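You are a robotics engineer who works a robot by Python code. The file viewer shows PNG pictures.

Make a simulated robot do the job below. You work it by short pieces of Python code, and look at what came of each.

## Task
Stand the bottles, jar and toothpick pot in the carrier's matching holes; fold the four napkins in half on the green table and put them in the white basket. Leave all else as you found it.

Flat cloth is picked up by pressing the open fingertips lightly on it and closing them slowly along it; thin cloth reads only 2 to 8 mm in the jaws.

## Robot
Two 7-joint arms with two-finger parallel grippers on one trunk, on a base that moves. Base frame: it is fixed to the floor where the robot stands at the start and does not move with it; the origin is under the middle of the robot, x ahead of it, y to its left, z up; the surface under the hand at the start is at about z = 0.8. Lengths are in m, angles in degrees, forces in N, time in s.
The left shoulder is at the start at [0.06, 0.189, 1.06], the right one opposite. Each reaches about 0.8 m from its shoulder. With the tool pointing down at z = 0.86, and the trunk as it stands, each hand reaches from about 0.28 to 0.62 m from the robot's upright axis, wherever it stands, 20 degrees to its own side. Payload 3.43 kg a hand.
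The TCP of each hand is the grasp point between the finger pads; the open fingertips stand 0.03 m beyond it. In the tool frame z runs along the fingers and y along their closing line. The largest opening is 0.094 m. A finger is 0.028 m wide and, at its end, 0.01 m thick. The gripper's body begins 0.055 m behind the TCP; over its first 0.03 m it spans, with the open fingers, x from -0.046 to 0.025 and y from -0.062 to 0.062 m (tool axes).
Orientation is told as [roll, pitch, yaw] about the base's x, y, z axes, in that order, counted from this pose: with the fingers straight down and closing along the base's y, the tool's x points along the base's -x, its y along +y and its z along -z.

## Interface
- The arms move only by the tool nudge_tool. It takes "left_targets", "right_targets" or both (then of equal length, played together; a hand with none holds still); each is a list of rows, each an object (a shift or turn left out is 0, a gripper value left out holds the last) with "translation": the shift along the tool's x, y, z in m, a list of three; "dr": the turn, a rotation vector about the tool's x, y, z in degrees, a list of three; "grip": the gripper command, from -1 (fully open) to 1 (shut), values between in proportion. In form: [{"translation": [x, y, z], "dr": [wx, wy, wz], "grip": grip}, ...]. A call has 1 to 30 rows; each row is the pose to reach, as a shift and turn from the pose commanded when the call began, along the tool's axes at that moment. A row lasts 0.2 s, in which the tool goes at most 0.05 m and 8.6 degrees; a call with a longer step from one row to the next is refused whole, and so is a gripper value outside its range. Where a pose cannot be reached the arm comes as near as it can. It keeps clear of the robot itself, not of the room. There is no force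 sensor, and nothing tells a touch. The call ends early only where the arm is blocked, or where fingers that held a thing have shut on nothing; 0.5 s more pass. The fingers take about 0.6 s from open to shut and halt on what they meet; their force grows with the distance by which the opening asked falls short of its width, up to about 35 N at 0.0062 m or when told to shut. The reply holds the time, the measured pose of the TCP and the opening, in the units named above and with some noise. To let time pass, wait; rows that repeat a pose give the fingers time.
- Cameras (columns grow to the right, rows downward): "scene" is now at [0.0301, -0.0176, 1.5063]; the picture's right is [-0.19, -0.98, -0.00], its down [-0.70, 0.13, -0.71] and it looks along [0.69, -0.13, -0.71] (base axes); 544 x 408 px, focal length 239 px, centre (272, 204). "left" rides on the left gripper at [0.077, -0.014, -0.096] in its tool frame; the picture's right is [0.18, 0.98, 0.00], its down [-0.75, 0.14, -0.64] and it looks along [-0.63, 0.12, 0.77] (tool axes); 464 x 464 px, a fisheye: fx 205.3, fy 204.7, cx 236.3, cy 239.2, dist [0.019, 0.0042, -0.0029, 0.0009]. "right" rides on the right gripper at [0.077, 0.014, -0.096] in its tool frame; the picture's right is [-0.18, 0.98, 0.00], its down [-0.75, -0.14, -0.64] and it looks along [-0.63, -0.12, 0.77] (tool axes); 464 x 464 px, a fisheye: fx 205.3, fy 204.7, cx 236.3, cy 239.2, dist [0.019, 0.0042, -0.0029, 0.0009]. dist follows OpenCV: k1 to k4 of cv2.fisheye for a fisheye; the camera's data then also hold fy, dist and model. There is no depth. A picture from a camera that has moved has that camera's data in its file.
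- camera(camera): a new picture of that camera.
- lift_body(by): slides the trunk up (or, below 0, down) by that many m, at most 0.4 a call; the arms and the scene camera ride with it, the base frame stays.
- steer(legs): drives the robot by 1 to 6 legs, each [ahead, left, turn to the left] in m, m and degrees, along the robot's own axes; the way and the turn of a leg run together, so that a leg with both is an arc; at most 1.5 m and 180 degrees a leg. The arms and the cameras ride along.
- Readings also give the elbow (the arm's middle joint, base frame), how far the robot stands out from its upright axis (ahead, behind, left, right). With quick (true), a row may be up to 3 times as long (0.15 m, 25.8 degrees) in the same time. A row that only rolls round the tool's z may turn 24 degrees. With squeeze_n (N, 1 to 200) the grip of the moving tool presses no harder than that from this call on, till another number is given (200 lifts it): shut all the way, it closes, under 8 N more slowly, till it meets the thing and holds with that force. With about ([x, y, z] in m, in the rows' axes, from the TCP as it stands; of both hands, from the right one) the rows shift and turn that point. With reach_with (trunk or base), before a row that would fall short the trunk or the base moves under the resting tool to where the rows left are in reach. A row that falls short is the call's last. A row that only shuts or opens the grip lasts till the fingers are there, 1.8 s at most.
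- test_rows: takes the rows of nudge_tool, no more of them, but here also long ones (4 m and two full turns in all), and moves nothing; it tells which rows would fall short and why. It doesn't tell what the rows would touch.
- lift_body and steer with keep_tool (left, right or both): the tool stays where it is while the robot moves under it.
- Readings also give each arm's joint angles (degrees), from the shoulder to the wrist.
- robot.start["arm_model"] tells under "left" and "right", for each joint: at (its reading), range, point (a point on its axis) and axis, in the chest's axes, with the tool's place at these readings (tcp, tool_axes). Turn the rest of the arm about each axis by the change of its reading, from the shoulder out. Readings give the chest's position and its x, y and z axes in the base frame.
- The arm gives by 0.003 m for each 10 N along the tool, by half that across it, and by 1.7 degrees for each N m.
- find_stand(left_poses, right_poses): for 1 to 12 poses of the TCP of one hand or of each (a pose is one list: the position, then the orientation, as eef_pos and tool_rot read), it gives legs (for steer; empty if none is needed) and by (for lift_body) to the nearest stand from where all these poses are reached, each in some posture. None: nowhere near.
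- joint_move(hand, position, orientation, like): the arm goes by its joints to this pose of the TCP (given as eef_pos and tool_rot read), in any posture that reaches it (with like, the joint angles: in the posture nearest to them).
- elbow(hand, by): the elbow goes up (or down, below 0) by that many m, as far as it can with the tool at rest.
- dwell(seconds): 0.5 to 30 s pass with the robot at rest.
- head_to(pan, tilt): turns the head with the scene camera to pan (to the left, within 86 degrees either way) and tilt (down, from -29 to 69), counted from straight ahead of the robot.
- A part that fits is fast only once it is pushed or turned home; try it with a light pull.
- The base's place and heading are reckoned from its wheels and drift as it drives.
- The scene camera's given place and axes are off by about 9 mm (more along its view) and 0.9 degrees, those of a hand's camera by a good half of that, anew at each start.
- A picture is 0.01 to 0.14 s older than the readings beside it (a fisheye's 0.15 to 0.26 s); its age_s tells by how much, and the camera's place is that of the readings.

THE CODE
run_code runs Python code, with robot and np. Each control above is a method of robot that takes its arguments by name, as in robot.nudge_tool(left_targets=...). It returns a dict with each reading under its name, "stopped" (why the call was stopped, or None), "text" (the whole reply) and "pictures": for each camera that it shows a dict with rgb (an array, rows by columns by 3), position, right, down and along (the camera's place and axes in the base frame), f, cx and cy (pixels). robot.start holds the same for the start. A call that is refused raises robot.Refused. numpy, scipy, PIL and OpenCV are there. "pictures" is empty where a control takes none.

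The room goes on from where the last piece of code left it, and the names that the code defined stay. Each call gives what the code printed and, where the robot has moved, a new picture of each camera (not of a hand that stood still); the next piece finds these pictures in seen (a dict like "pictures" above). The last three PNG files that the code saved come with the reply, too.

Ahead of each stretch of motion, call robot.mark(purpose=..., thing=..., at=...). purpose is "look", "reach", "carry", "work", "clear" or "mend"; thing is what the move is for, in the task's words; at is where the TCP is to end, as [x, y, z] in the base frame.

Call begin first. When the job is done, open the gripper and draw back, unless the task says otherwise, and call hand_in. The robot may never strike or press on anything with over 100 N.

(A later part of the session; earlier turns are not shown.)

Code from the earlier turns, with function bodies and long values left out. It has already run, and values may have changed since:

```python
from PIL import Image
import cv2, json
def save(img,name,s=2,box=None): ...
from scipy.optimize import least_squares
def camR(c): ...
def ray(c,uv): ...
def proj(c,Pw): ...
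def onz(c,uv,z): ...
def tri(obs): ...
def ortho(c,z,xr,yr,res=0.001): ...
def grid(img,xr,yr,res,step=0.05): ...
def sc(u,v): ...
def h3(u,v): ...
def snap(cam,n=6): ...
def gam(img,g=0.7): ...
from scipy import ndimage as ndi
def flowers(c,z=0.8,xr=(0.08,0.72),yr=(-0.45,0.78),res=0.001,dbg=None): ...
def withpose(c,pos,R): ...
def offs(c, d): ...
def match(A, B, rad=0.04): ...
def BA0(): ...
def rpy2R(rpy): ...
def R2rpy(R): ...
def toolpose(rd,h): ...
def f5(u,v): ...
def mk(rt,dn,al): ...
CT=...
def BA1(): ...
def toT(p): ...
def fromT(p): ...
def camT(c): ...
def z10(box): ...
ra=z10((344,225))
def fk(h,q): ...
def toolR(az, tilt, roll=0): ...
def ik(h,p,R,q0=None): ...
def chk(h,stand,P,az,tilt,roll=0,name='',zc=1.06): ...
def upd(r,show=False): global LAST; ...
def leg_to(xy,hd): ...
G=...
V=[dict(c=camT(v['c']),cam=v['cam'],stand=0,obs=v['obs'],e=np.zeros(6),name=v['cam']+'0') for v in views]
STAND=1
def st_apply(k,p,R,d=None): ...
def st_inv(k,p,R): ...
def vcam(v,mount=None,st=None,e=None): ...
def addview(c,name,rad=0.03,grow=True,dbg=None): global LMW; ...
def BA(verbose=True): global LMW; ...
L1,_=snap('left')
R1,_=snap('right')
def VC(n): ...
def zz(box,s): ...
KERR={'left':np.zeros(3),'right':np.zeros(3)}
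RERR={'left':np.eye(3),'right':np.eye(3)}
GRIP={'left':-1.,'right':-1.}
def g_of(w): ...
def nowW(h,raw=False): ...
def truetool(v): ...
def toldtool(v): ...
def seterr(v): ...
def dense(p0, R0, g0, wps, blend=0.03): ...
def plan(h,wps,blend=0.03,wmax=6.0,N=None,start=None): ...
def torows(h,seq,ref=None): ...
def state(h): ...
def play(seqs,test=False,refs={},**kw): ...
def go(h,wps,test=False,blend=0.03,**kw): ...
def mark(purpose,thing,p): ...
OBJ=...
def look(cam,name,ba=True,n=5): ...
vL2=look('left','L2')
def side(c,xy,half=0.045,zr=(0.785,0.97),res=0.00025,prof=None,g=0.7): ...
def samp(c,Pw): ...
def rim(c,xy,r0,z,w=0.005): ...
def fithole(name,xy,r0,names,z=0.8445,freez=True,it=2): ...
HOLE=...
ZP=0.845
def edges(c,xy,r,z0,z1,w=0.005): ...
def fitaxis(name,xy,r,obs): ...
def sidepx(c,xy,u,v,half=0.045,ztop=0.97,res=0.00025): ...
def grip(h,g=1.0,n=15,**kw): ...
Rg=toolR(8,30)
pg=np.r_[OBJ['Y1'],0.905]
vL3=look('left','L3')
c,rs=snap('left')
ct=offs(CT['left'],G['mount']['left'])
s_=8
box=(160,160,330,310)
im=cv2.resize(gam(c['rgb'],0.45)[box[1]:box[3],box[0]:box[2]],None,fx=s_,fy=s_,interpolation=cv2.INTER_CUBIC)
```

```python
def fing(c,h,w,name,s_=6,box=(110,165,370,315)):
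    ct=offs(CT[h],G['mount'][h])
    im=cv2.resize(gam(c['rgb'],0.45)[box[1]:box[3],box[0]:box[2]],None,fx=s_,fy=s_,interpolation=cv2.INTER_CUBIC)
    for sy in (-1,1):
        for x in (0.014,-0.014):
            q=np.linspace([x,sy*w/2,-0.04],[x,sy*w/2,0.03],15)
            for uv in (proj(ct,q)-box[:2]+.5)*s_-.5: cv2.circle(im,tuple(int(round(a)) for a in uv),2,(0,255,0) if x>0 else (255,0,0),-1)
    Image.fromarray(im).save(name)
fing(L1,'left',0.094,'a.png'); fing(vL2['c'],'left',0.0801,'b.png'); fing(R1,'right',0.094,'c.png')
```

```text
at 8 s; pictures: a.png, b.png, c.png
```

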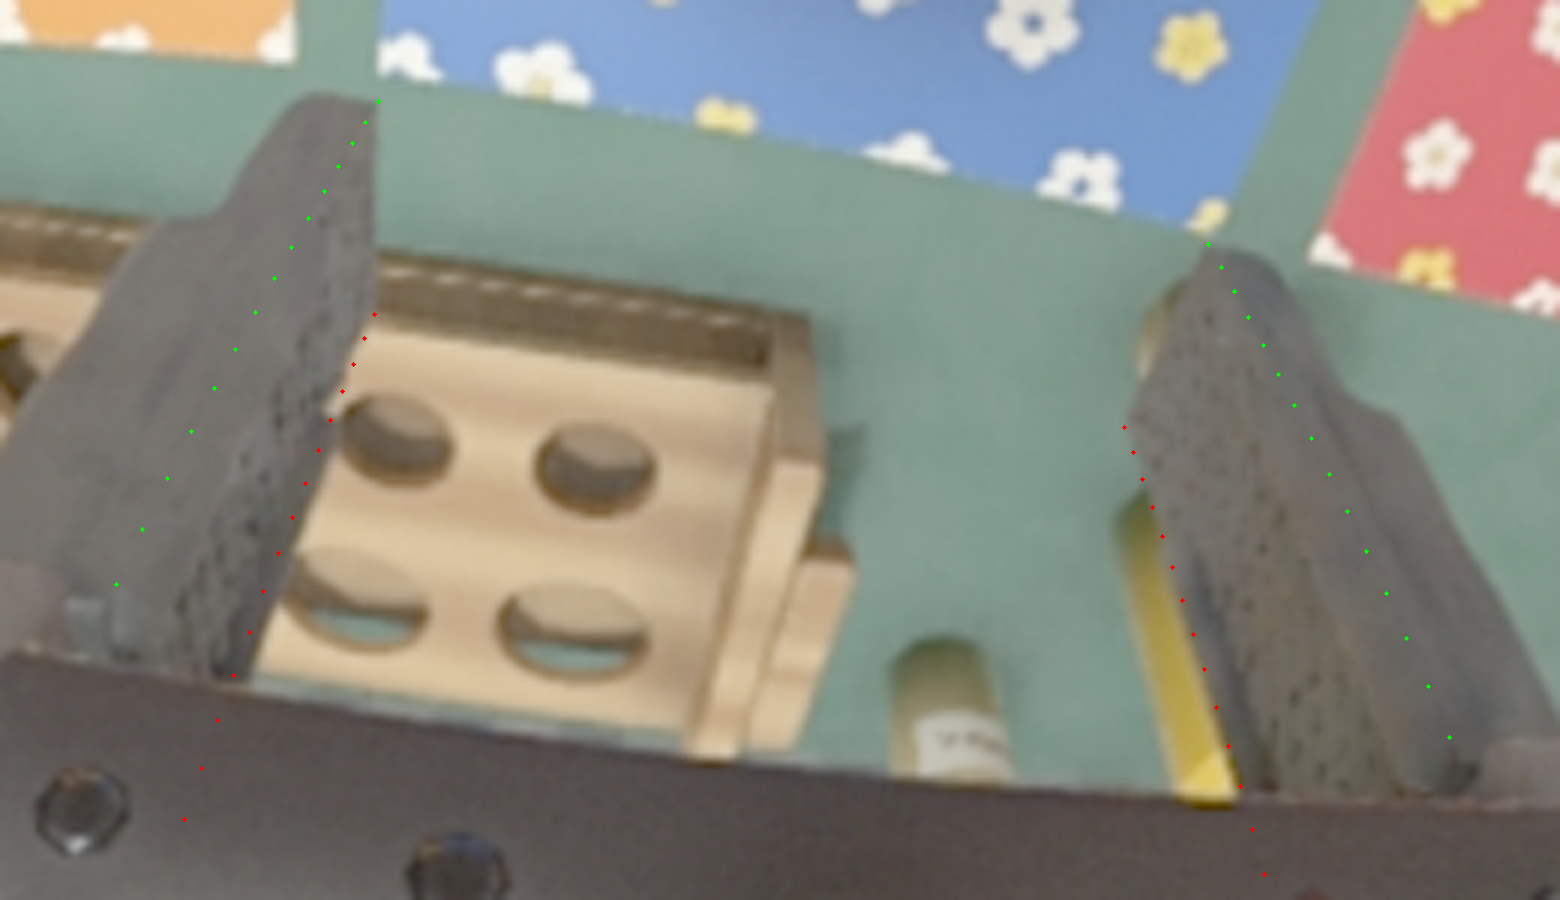

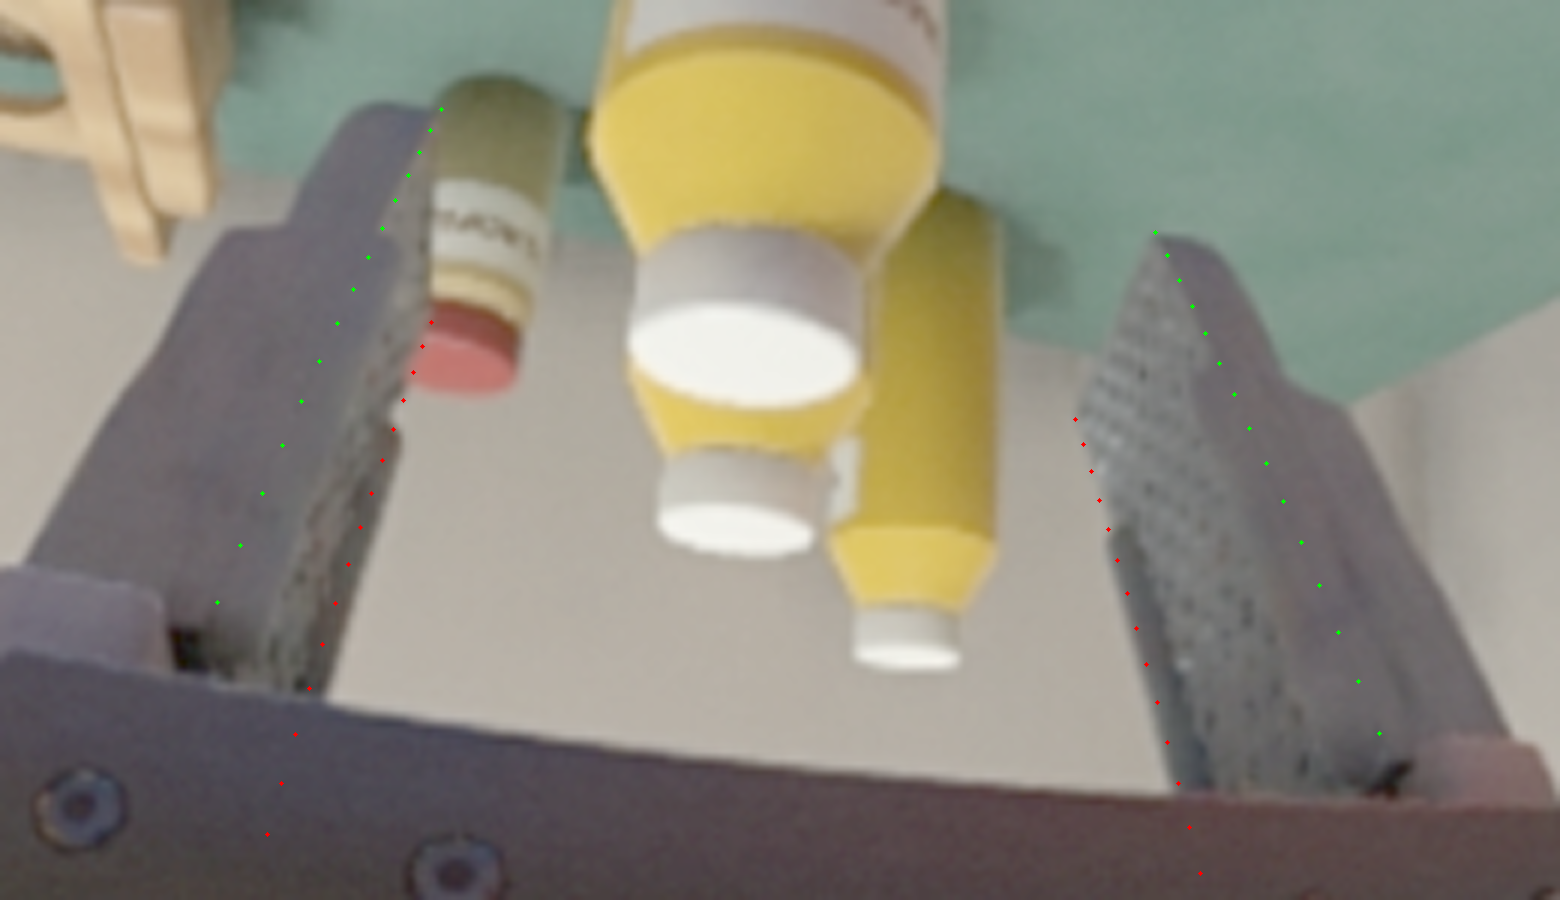

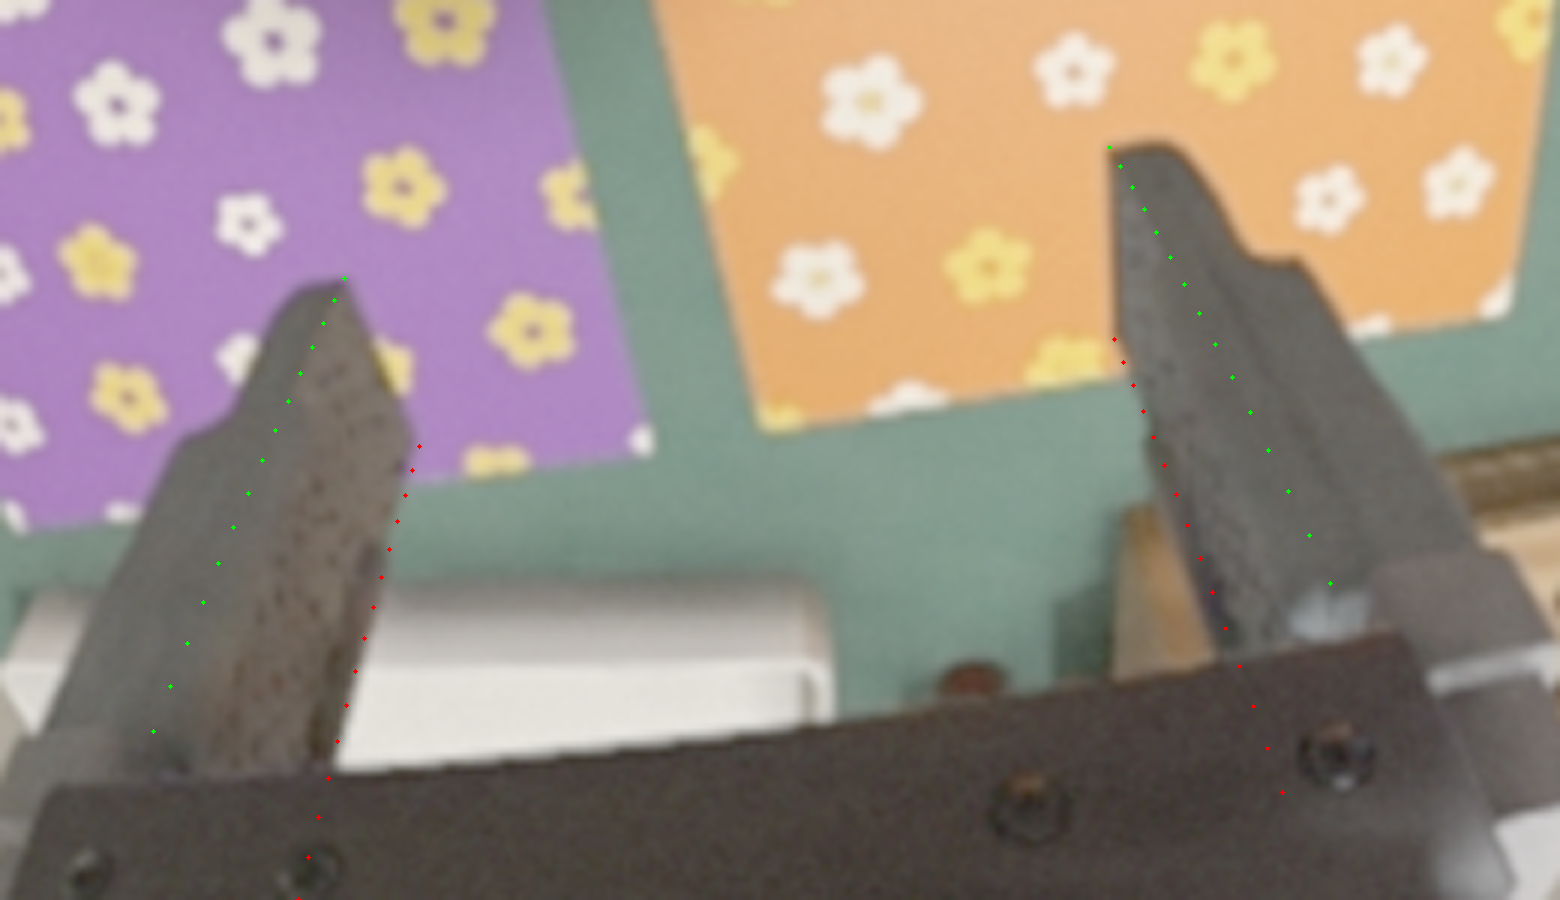

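```python
seterr(vL2)
ZTAB=0.8005
def carry(h,hole,az,tilt,zg,name,over=0.895,hover=0.853,off=(0,0),via=[],test=True):
    p0,R0=nowW(h); H=np.array(HOLE[hole])+off; dz=zg-ZTAB; Rh=toolR(az,tilt)
    wp=[dict(p=[p0[0],p0[1],over+dz+0.005],v=0.03,b=0.03)]+via+[dict(p=np.r_[H,over+dz],R=Rh,v=0.038,b=0.025),dict(p=np.r_[H,hover+dz],v=0.02)]
    if test: go(h,wp,test=True)
    mark('carry',name,np.r_[H,0.808+dz]); return go(h,wp)
r=carry('left','B3',-15,30,0.9043,'yellow bottle')
```

```text
left true [0.4655 0.5323 0.9781] err mm [-0.7811  0.5448 -1.1896] deg [0.0965 0.0034 0.0874]
16 every row is in reach
left W [0.6438 0.2055 0.9565] tilt 29.8 az -14.1 w 0.0543 q [-26.5, 51.5, 8.0, 52.6, -9.5, 38.8, 17.1] zc 1.0576
at 12 s; pictures: scene, left
```

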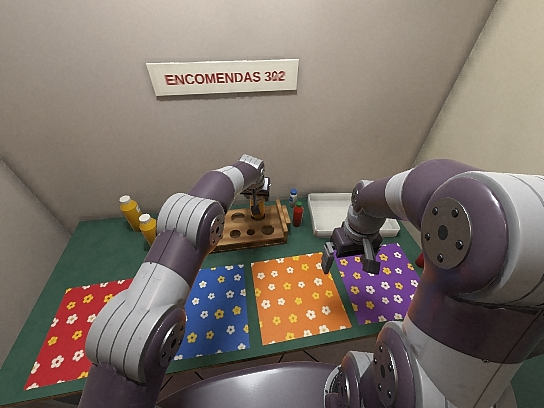

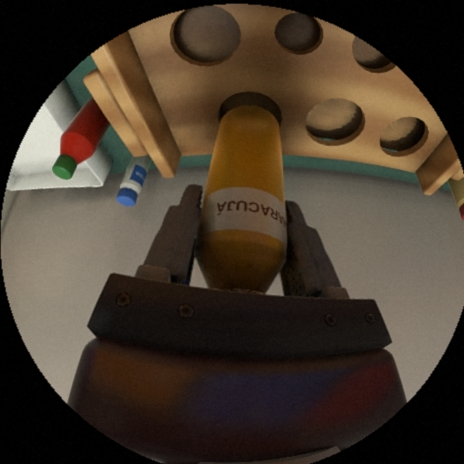

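```python
HD=dict(F1=.01875,F2=.01875,F3=.0147,F4=.0229,B1=.0267,B2=.0267,B3=.0267)
EXTRA={}
_VC=VC
def VC(n): return EXTRA[n] if n in EXTRA else _VC(n)
def rim2(c,xy,r0,z,w):
    a=np.linspace(0,2*np.pi,72,endpoint=False); rs=np.arange(r0-w,r0+w,0.0001)
    Pw=np.stack([xy[0]+np.cos(a)[:,None]*rs,xy[1]+np.sin(a)[:,None]*rs,np.full((72,len(rs)),z)],-1)
    I=samp(c,Pw); L=I[...,0]*.5+I[...,1]*.5; g=ndi.gaussian_filter1d(L,3,axis=1,order=1); out=[]
    for k in range(72):
        gg=g[k]; pk=[j for j in range(4,len(rs)-4) if gg[j]>=gg[j-1] and gg[j]>gg[j+1] and gg[j]>0.5*gg.max()]
        if not pk: continue
        j=pk[-1]; col=I[k,-1]; uv=proj(c,Pw[k,j])
        if (L[k,-8:].mean()-L[k,:j].min())>0.13*L[k,-8:].mean() and col[0]>col[2]*1.25 and col[2]>0.3*col[0] and col[0]>45 and np.hypot(uv[0]-c['cx'],uv[1]-c['cy'])<224: out.append(uv)
    return out
def look_rim(h,name,holes,skip=None,dbg='a.png'):
    c,_=snap(h,6); v=dict(c=camT(c),cam=h,stand=STAND,obs=[],e=np.zeros(6),name=name)
    for it,w in enumerate((0.005,0.003,0.0025)):
        cc=vcam(v); obs=[]
        for k in holes:
            for uv in rim2(cc,HOLE[k],HD[k],ZP,w):
                if skip is None or not skip(uv): obs.append((k,uv,camR(cc).T@ray(cc,uv)))
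        D=np.array([o[2] for o in obs]); Cn=np.array([HOLE[o[0]] for o in obs]); Rr=np.array([HD[o[0]] for o in obs])
        def res(e):
            q=vcam(v,e=e); d=D@camR(q).T; X=q['position']+d*((ZP-q['position'][2])/d[:,2])[:,None]
            r=(np.linalg.norm(X[:,:2]-Cn,axis=1)-Rr)/0.0004
            return np.r_[np.sign(r)*np.sqrt(np.log1p(r*r))*0.6,e[:3]/0.002,e[3:]/0.004]
        s=least_squares(res,v['e'],x_scale=0.001); v['e']=s.x
    cc=vcam(v); EXTRA[name]=cc; print(name,len(obs),'rim pts, med',np.median(np.abs(s.fun[:-6])).round(2)); seterr(v)
    im=cv2.resize(gam(c['rgb'],0.6)[:320],None,fx=3,fy=3,interpolation=cv2.INTER_CUBIC)
    for k,uv,_ in obs: cv2.circle(im,tuple(int(round((a+.5)*3-.5)) for a in uv),1,(255,0,0),-1)
    a=np.linspace(0,2*np.pi,36)
    for k in HOLE:
        for uv in proj(cc,np.c_[HOLE[k][0]+HD[k]*np.cos(a),HOLE[k][1]+HD[k]*np.sin(a),np.full(36,ZP)]): cv2.circle(im,tuple(int(round((q+.5)*3-.5)) for q in uv),1,(0,255,0),-1)
    if dbg: Image.fromarray(im[::-1,::-1]).save(dbg)
    return v
vL4=look_rim('left','L4',['F2','F3','F4','B1','B2','B3'],skip=lambda uv:(205<uv[0]<290 and uv[1]>104))
save(np.hstack([gam(vL3['c']['rgb'],.5)[80:310,170:320],gam(vL4['c']['rgb'],.5)[80:310,170:320]])[::-1,::-1],'b.png',5)
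Image.fromarray(np.hstack([side(VC('L4'),HOLE['B3'],zr=(0.80,1.02),prof=[(0.0255,0.853),(0.0255,0.968)],g=0.5),side(VC('S2')|dict(rgb=snap('scene')[0]['rgb']),HOLE['B3'],zr=(0.80,1.02),prof=[(0.0255,0.853),(0.0255,0.968)])])).save('c.png')
```

```text
L4 259 rim pts, med 0.49
left true [0.6432 0.2063 0.9545] err mm [-0.9725  1.0873 -3.3954] deg [ 0.0555  0.0552 -0.0107]
at 12 s; pictures: a.png, b.png, c.png
```

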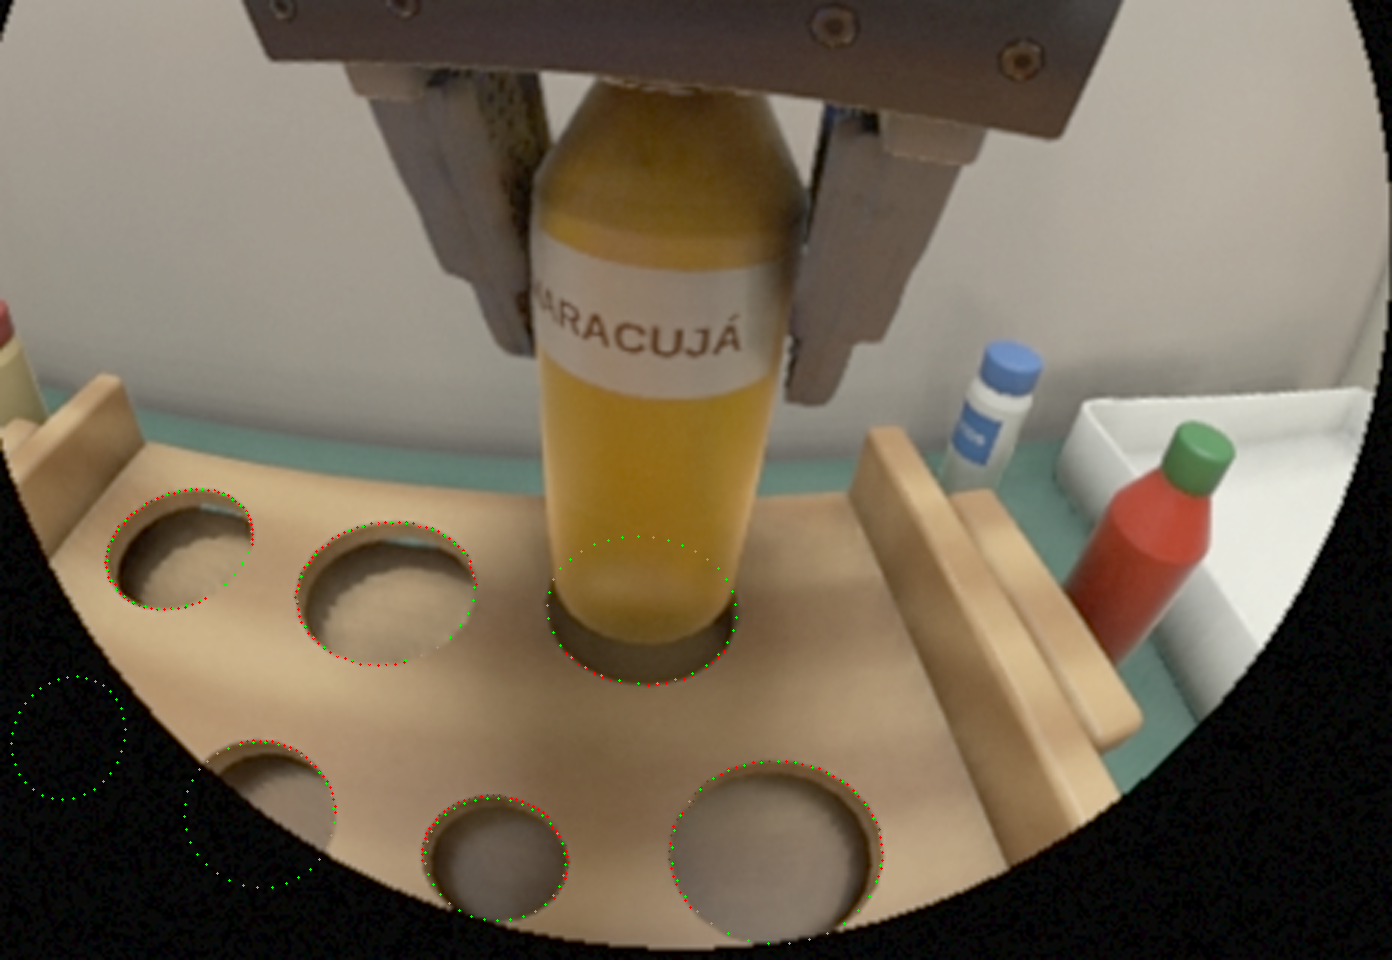

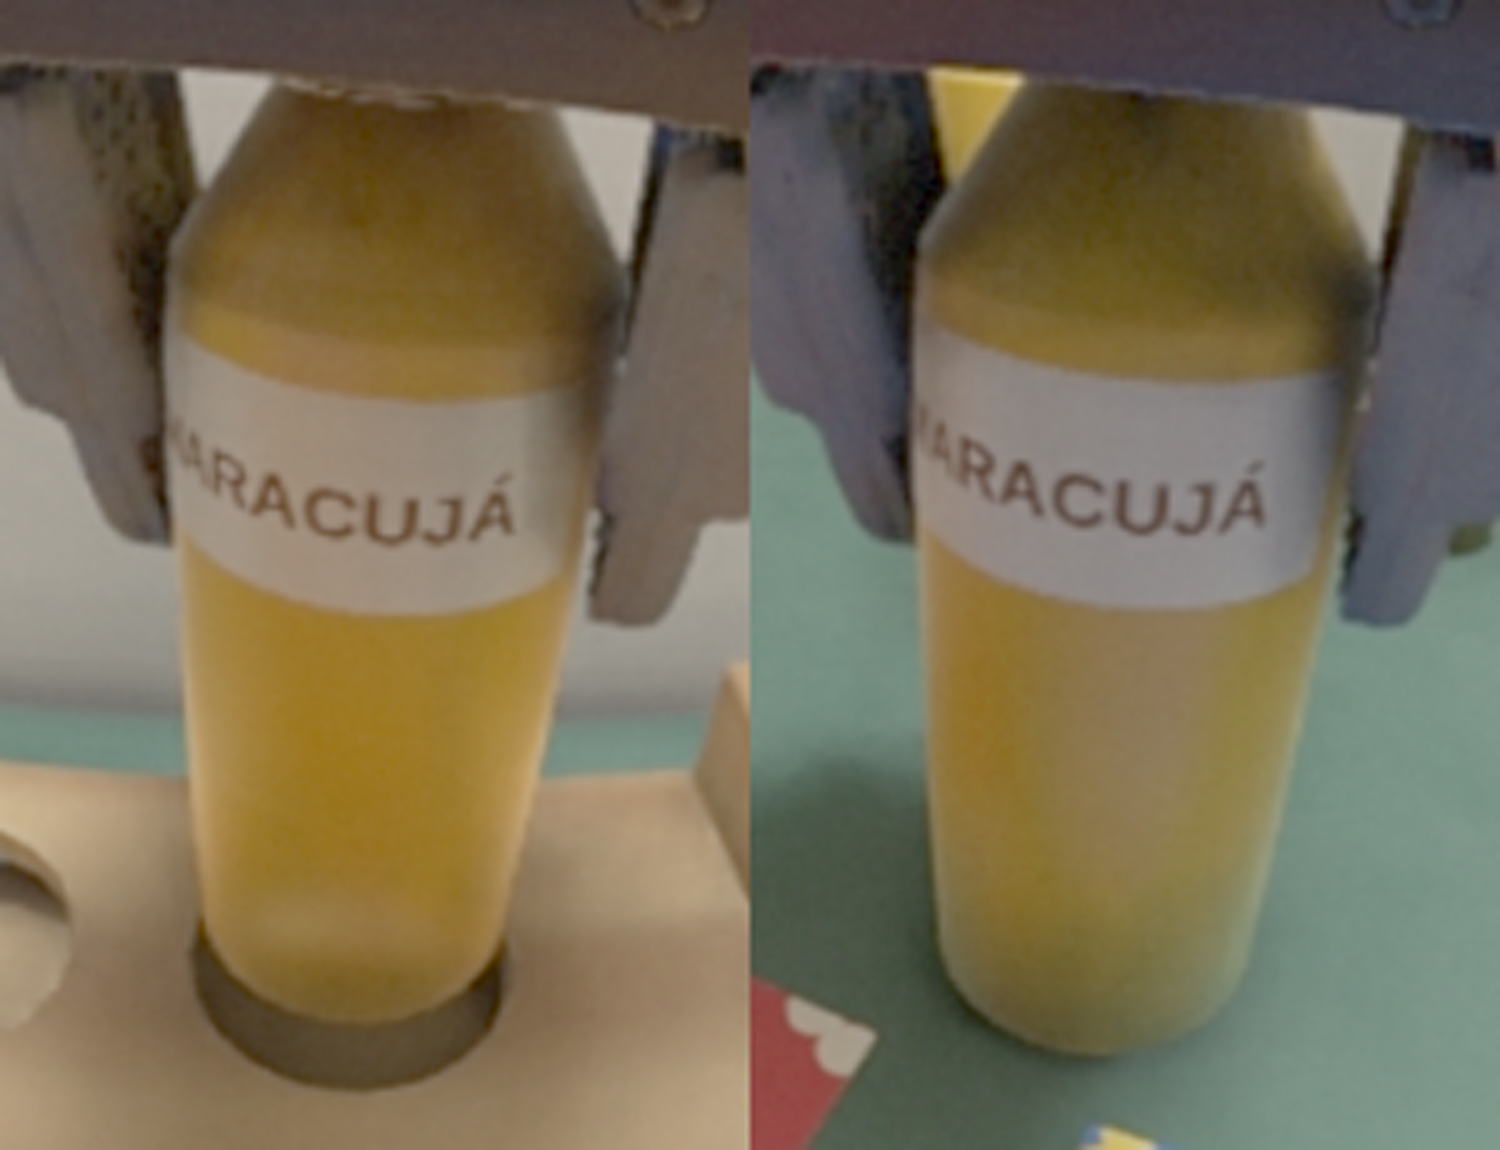

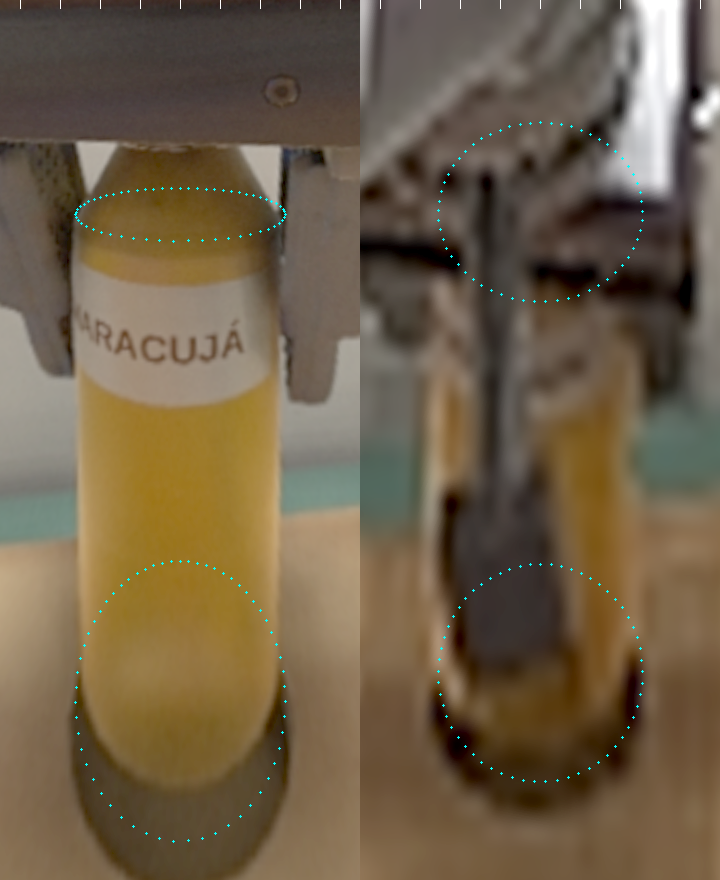

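```python
p,R=nowW('left'); print(p)
r=go('left',[dict(p=[0.6437,0.2053,0.9535],R=toolR(-15,26),v=0.01)])
vL5=look_rim('left','L5',['F2','F3','F4','B1','B2','B3'],skip=lambda uv:(205<uv[0]<290 and uv[1]>104))
Image.fromarray(np.hstack([side(VC('L5'),HOLE['B3'],zr=(0.785,1.02),prof=[(0.0255,0.849),(0.0255,0.9645)],g=0.5),side(vcam(vL3),OBJ['Y1'],zr=(0.785-0.0485,1.02-0.0485),prof=[(0.0255,0.8005),(0.0255,0.916)],g=0.5)])).save('c.png')
```

```text
[0.6436 0.2061 0.9543]
left W [0.6435 0.2055 0.9532] tilt 26.2 az -15.6 w 0.0543 q [-26.1, 55.2, 5.3, 48.5, -6.4, 45.2, 14.4] zc 1.0576
L5 282 rim pts, med 0.41
left true [0.6443 0.2073 0.9547] err mm [ 0.1905  2.6826 -1.9424] deg [ 0.2116 -0.1942  0.0776]
at 13 s; pictures: scene, left, a.png, c.png
```

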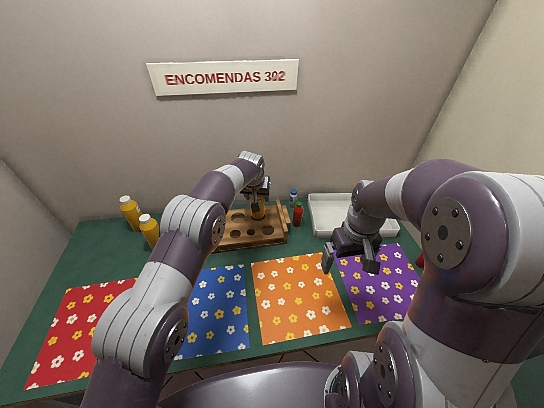

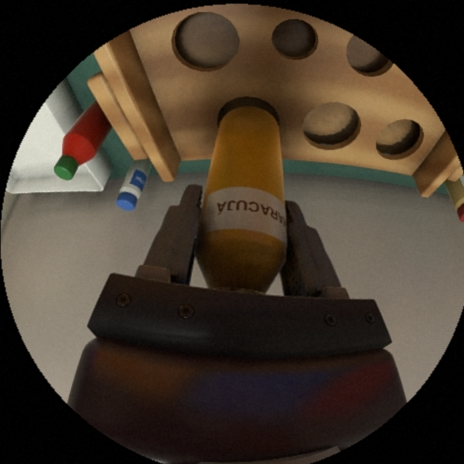

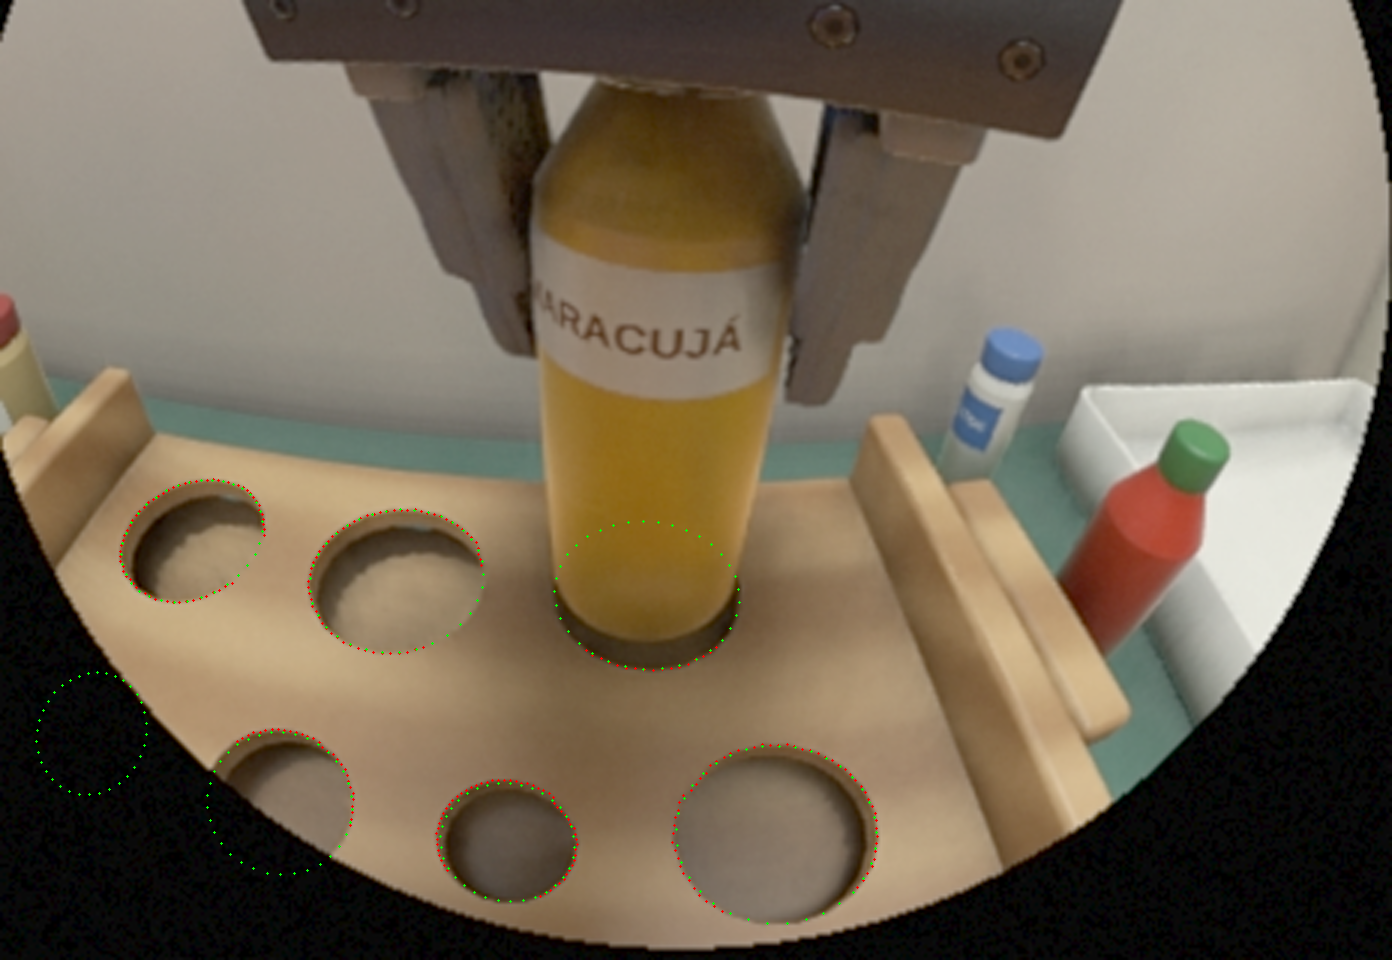

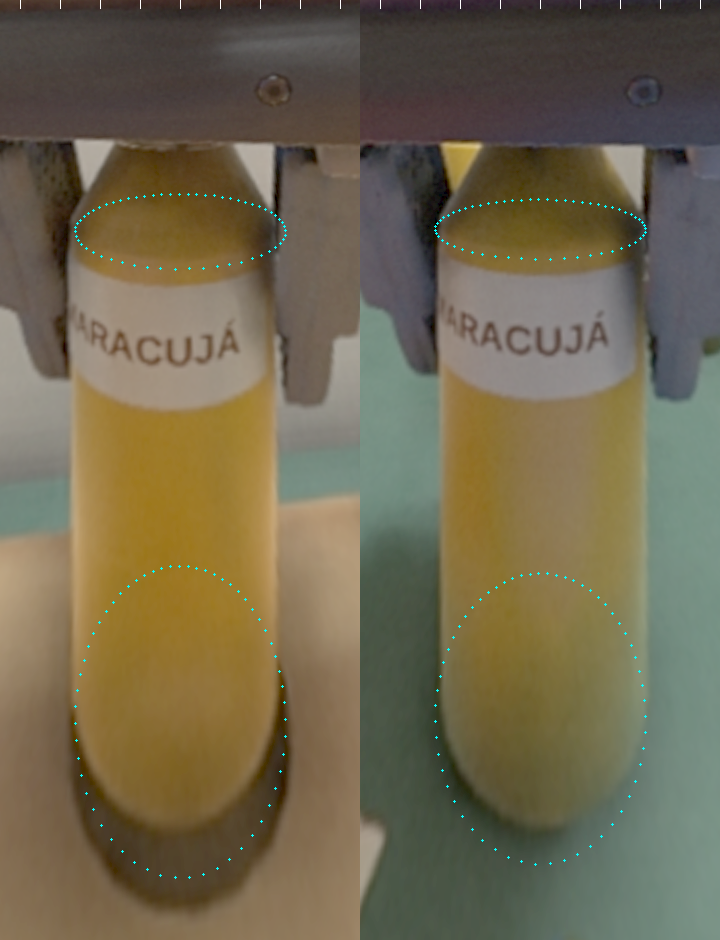

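```python
def insert(h,xy,zend,R=None,v=0.011):
    p,R0=nowW(h); R=R0 if R is None else R
    zs=[p[2]-0.0015,p[2]-0.005]; n=int(np.ceil((zs[-1]-zend-0.004)/v)); zs+=list(np.linspace(zs[-1],zend+0.004,n+1)[1:])+[zend]
    return play({h:[(np.r_[xy,z],R,GRIP[h]) for z in zs]})
r=insert('left',(0.6429,0.2063),0.9125,toolR(-15,26))
vL6=look_rim('left','L6',['F2','F3','F4','B1','B2'])
```

```text
left W [0.6431 0.2062 0.9201] tilt 26.4 az -14.4 w 0.0543 q [-26.3, 57.2, 7.3, 48.9, -7.5, 41.0, 16.1] zc 1.0581
L6 300 rim pts, med 0.41
left true [0.6418 0.206  0.9195] err mm [-0.7975  2.2872 -2.3131] deg [0.2317 0.0809 0.1826]
at 15 s; pictures: scene, left, a.png
```

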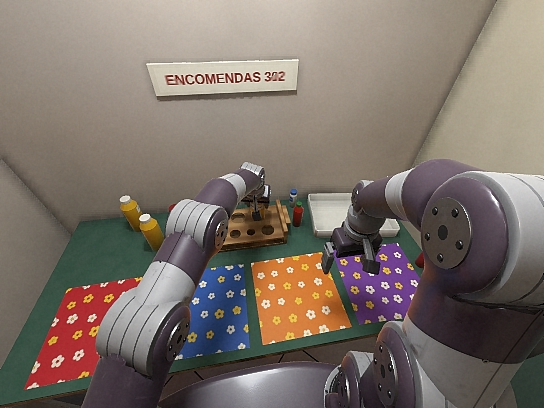

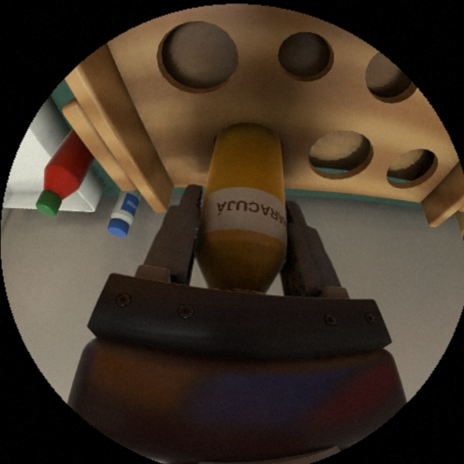

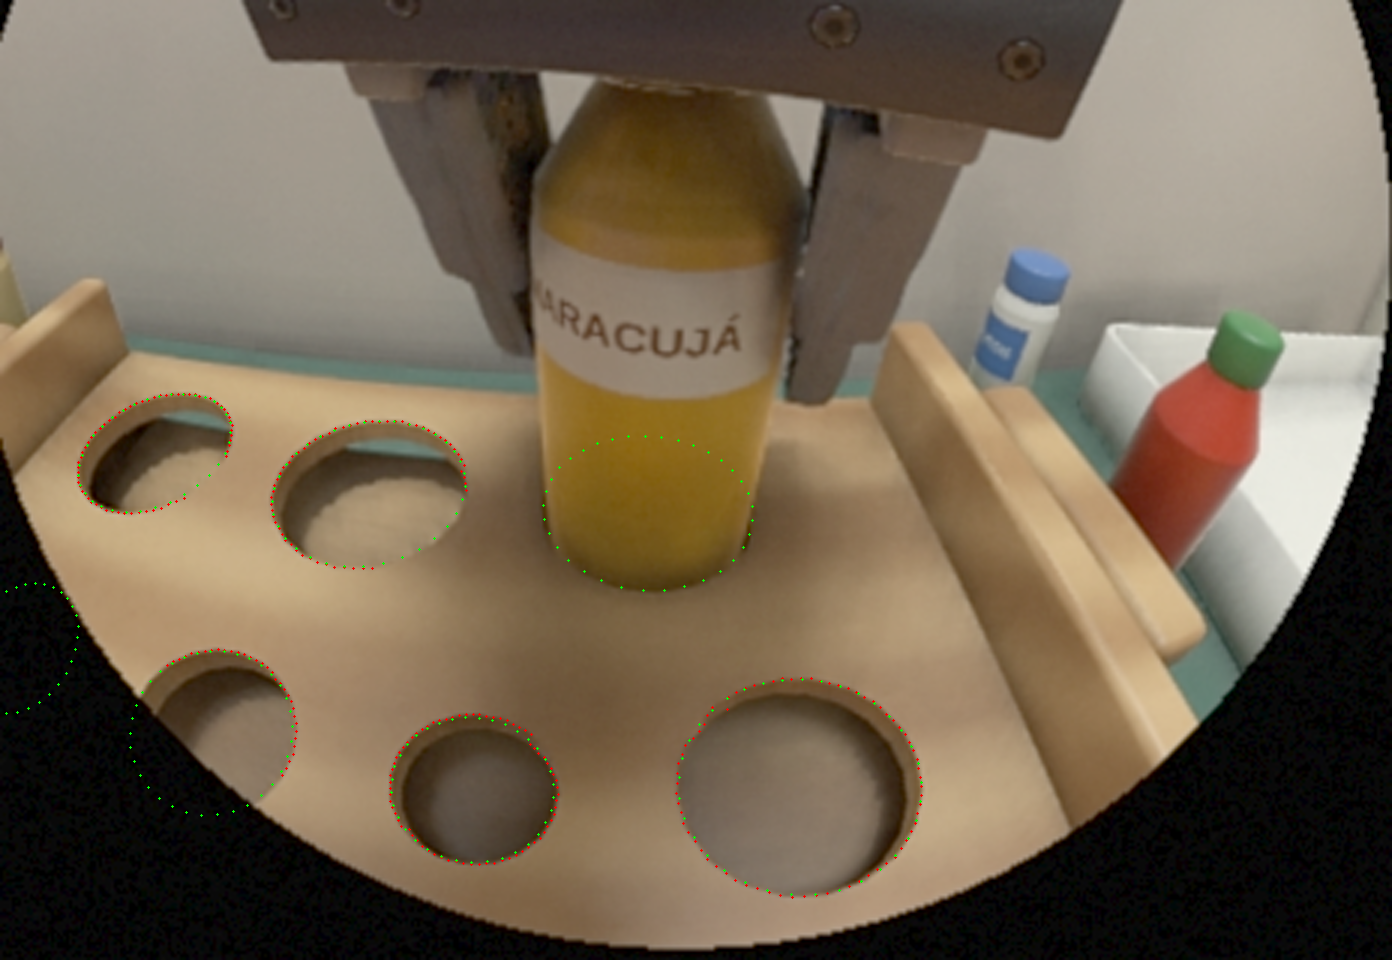

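```python
print(r['text'])
def fl(u,v): return ((1391-u+.5)/3-.5,(959-v+.5)/3-.5)
c=VC('L6')
def onu(c,uv,u): d=ray(c,uv); return c['position']+d*(u-c['position'][0])/d[0]
print('plate far edge',onz(c,fl(400,385),ZP),'floor far edge',onu(c,fl(385,452),0.686), 'wall top far',onu(c,fl(900,326),0.686))
c2,_=snap('left'); print(c2['position']-r['pictures']['left']['position'])
print(robot.test_rows(left_targets=[dict(translation=[0,0,0])])['text'])
print(robot.test_rows(left_targets=[dict(translation=[0.004,0,0.008])])['text'])
cs,_=snap('scene'); save(gam(cs['rgb']),'b.png',10,(200,170,320,260))
```

```text
clock: 14.6
left_eef_pos: [0.6746, 0.0158, 0.922]
left_tool_rot: [-0.2, -26.3, -30.8]
left_width: 0.0543
left_joint angles: [-26.3, 57.2, 7.3, 48.9, -7.5, 41.0, 16.1]
left_elbow: [0.4029, 0.2409, 1.1819]
right_eef_pos: [0.3145, -0.0658, 1.0044]
right_tool_rot: [-0.2, 0.3, -15.9]
right_width: 0.0939
right_joint angles: [14.8, -1.6, 8.7, 126.1, -0.4, 46.9, -14.8]
right_elbow: [0.126, 0.0491, 1.3702]
left joints allow a turn about the tool's z of: [180.0, -150.0]
trunk travel left (down, up): [-0.63, 0.36]
robot x, y, heading: [0.0776, 0.2745, -16.1]
stands out: [0.68, 0.23, 0.28, 0.32]
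chest position: [0.0783, 0.2713, 1.0581]
chest axes: [[0.9607, -0.2777, -0.0005], [0.2777, 0.9607, 0.0008], [0.0003, -0.0009, 1.0]]
head pan, tilt: [-10.9, 45.1]
plate far edge [0.6882 0.2831 0.845 ] floor far edge [0.686  0.2933 0.8162] wall top far [0.686  0.1275 0.8745]
Traceback (most recent call last):
  File "code26", line 7, in <module>
    c2,_=snap('left'); print(c2['position']-r['pictures']['left']['position'])
                                            ~~~~~~~~~~~~~^^^^^^^^
KeyError: 'left'
at 15 s; pictures: none, as the robot has not moved
```

```python
def front(c,u,vr=(0.22,0.43),zr=(0.79,0.885),res=0.00015,g=0.45):
    Vv,Z=np.meshgrid(np.arange(vr[1],vr[0],-res),np.arange(zr[1],zr[0],-res))
    uv=proj(c,np.stack([np.full_like(Z,u),Vv,Z],-1)).astype(np.float32); im=gam(cv2.remap(c['rgb'],uv[...,0],uv[...,1],cv2.INTER_CUBIC),g).copy()
    for z in np.arange(0.80,0.88,0.01): rr=int((zr[1]-z)/res); cv2.line(im,(0,rr),(30,rr),(0,255,255),1); cv2.putText(im,'%.2f'%z,(32,rr+4),0,.45,(0,255,255),1)
    return im
Image.fromarray(np.vstack([front(vcam(vL3),0.53),front(VC('L2'),0.53)])).save('a.png')
Image.fromarray(np.vstack([front(VC('L6'),0.688,vr=(0.2,0.41)),front(VC('L2'),0.688,vr=(0.2,0.41))])).save('b.png')
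```

```text
at 15 s; pictures: a.png, b.png
```

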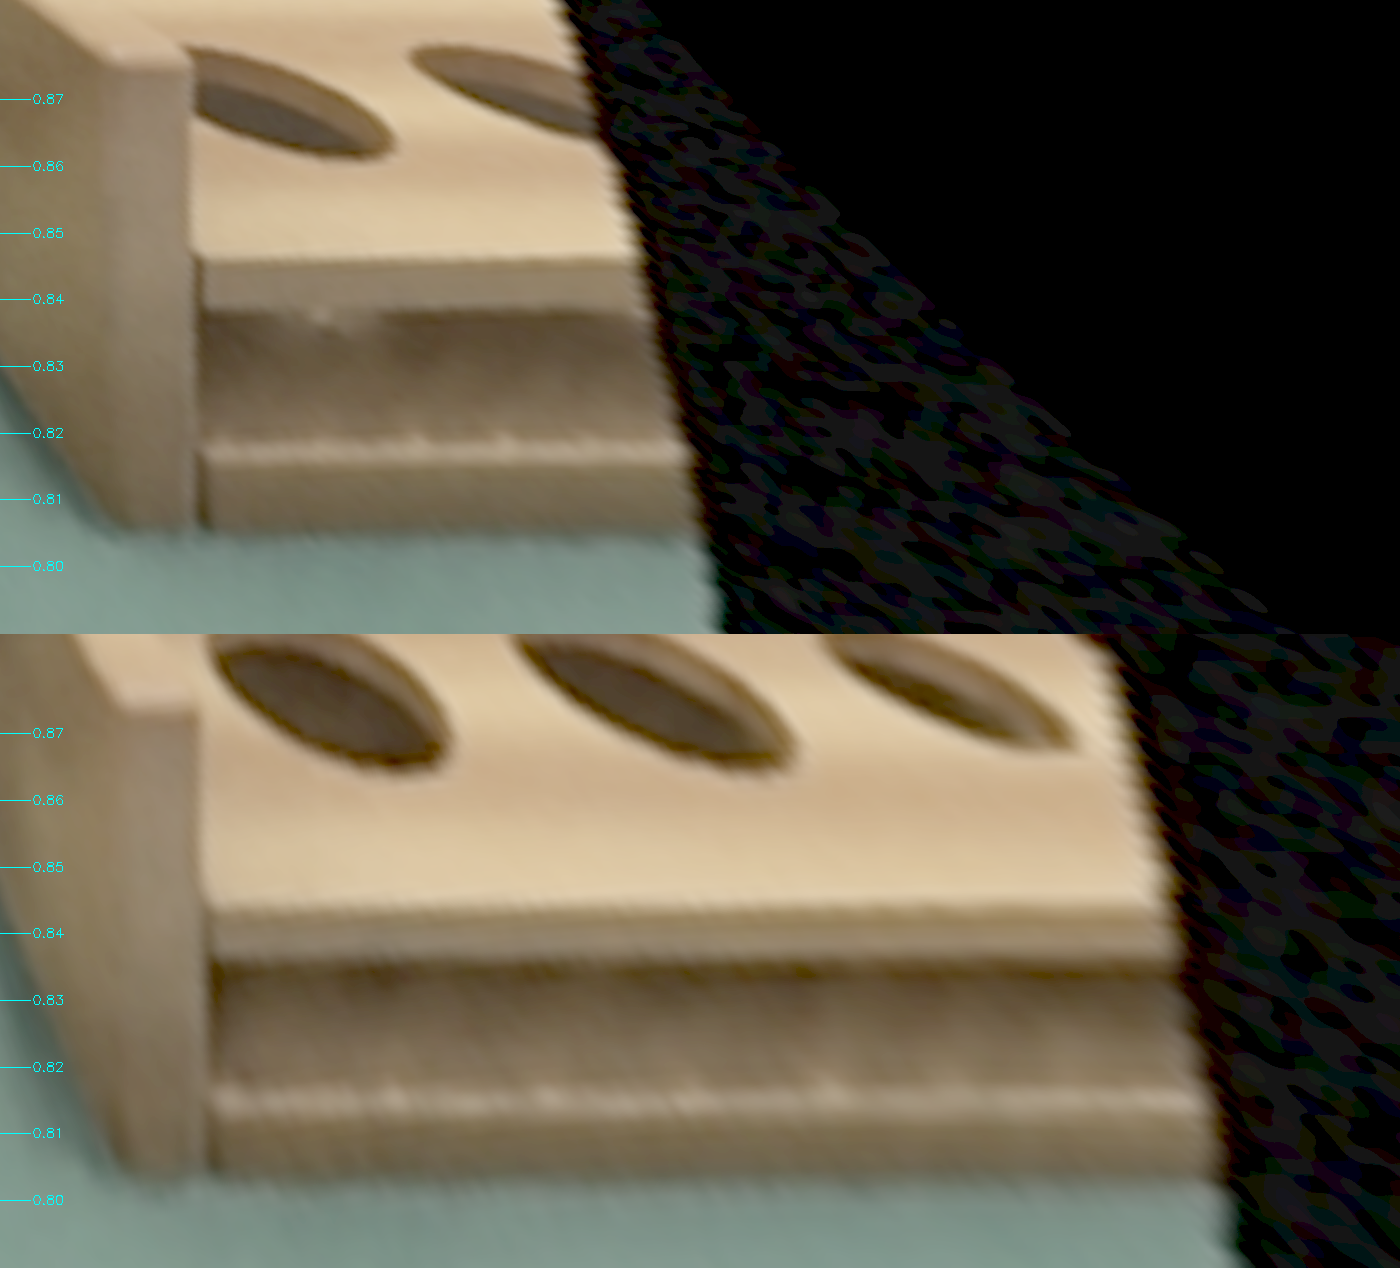

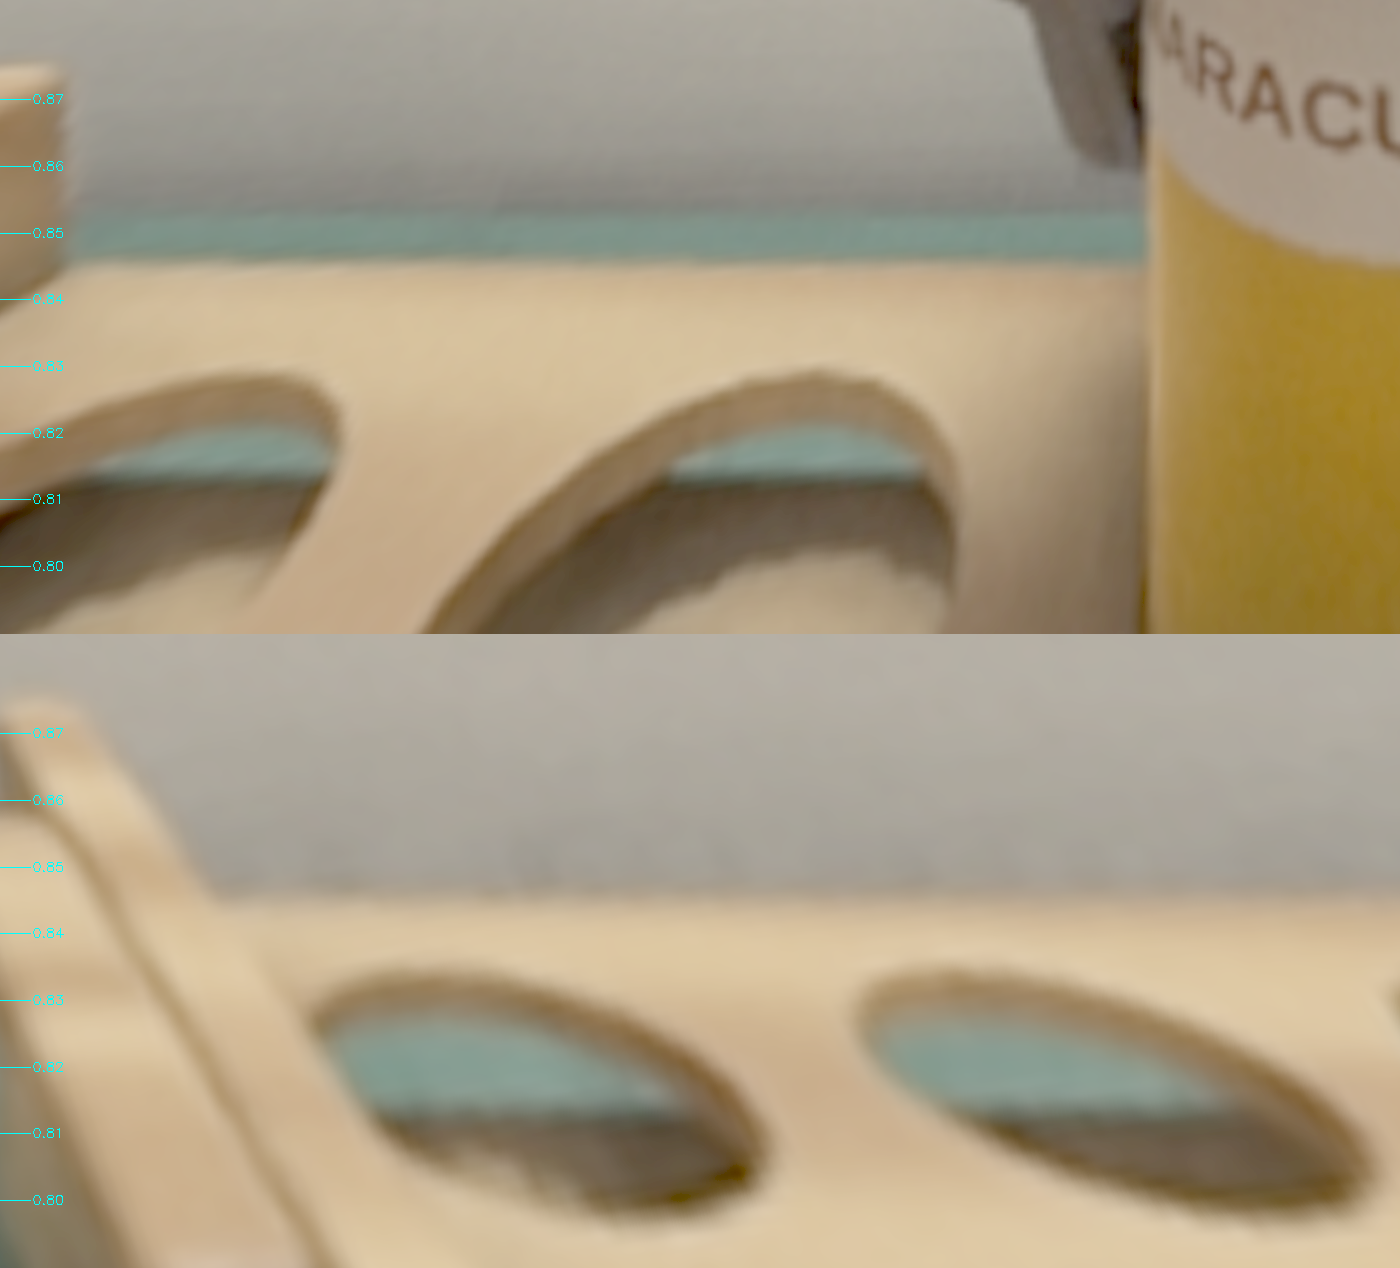

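```python
ZF=0.8145
p,R=nowW('left'); ref=(p-[0,0,0.007],R)
mark('clear','yellow bottle',p-R[:,2]*0.1)
r=play({'left':[(p,R,g_of(0.066)),(p,R,g_of(0.066))]},refs={'left':ref})
Rg=toolR(10,30); pg=np.r_[OBJ['Y2'],0.903]; pre=pg-Rg[:,2]*0.088
KERR['left']=np.array([-0.0008,0.001,-0.0018]); RERR['left']=np.eye(3)
p,R=nowW('left')
mark('reach','second yellow bottle',pg)
r=go('left',[dict(p=p-R[:,2]*0.11,v=0.028,b=0.025),dict(p=pre,R=Rg,g=g_of(0.075),v=0.04)])
```

```text
left W [0.6413 0.2064 0.9201] tilt 25.7 az -14.6 w 0.0663 q [-26.2, 57.0, 7.2, 49.0, -7.1, 41.6, 15.8] zc 1.0576
left W [0.5506 0.5544 0.9791] tilt 29.9 az 9.6 w 0.0753 q [9.2, 18.3, 18.7, 95.2, -0.4, 17.8, 0.9] zc 1.0584
at 19 s; pictures: scene, left
```

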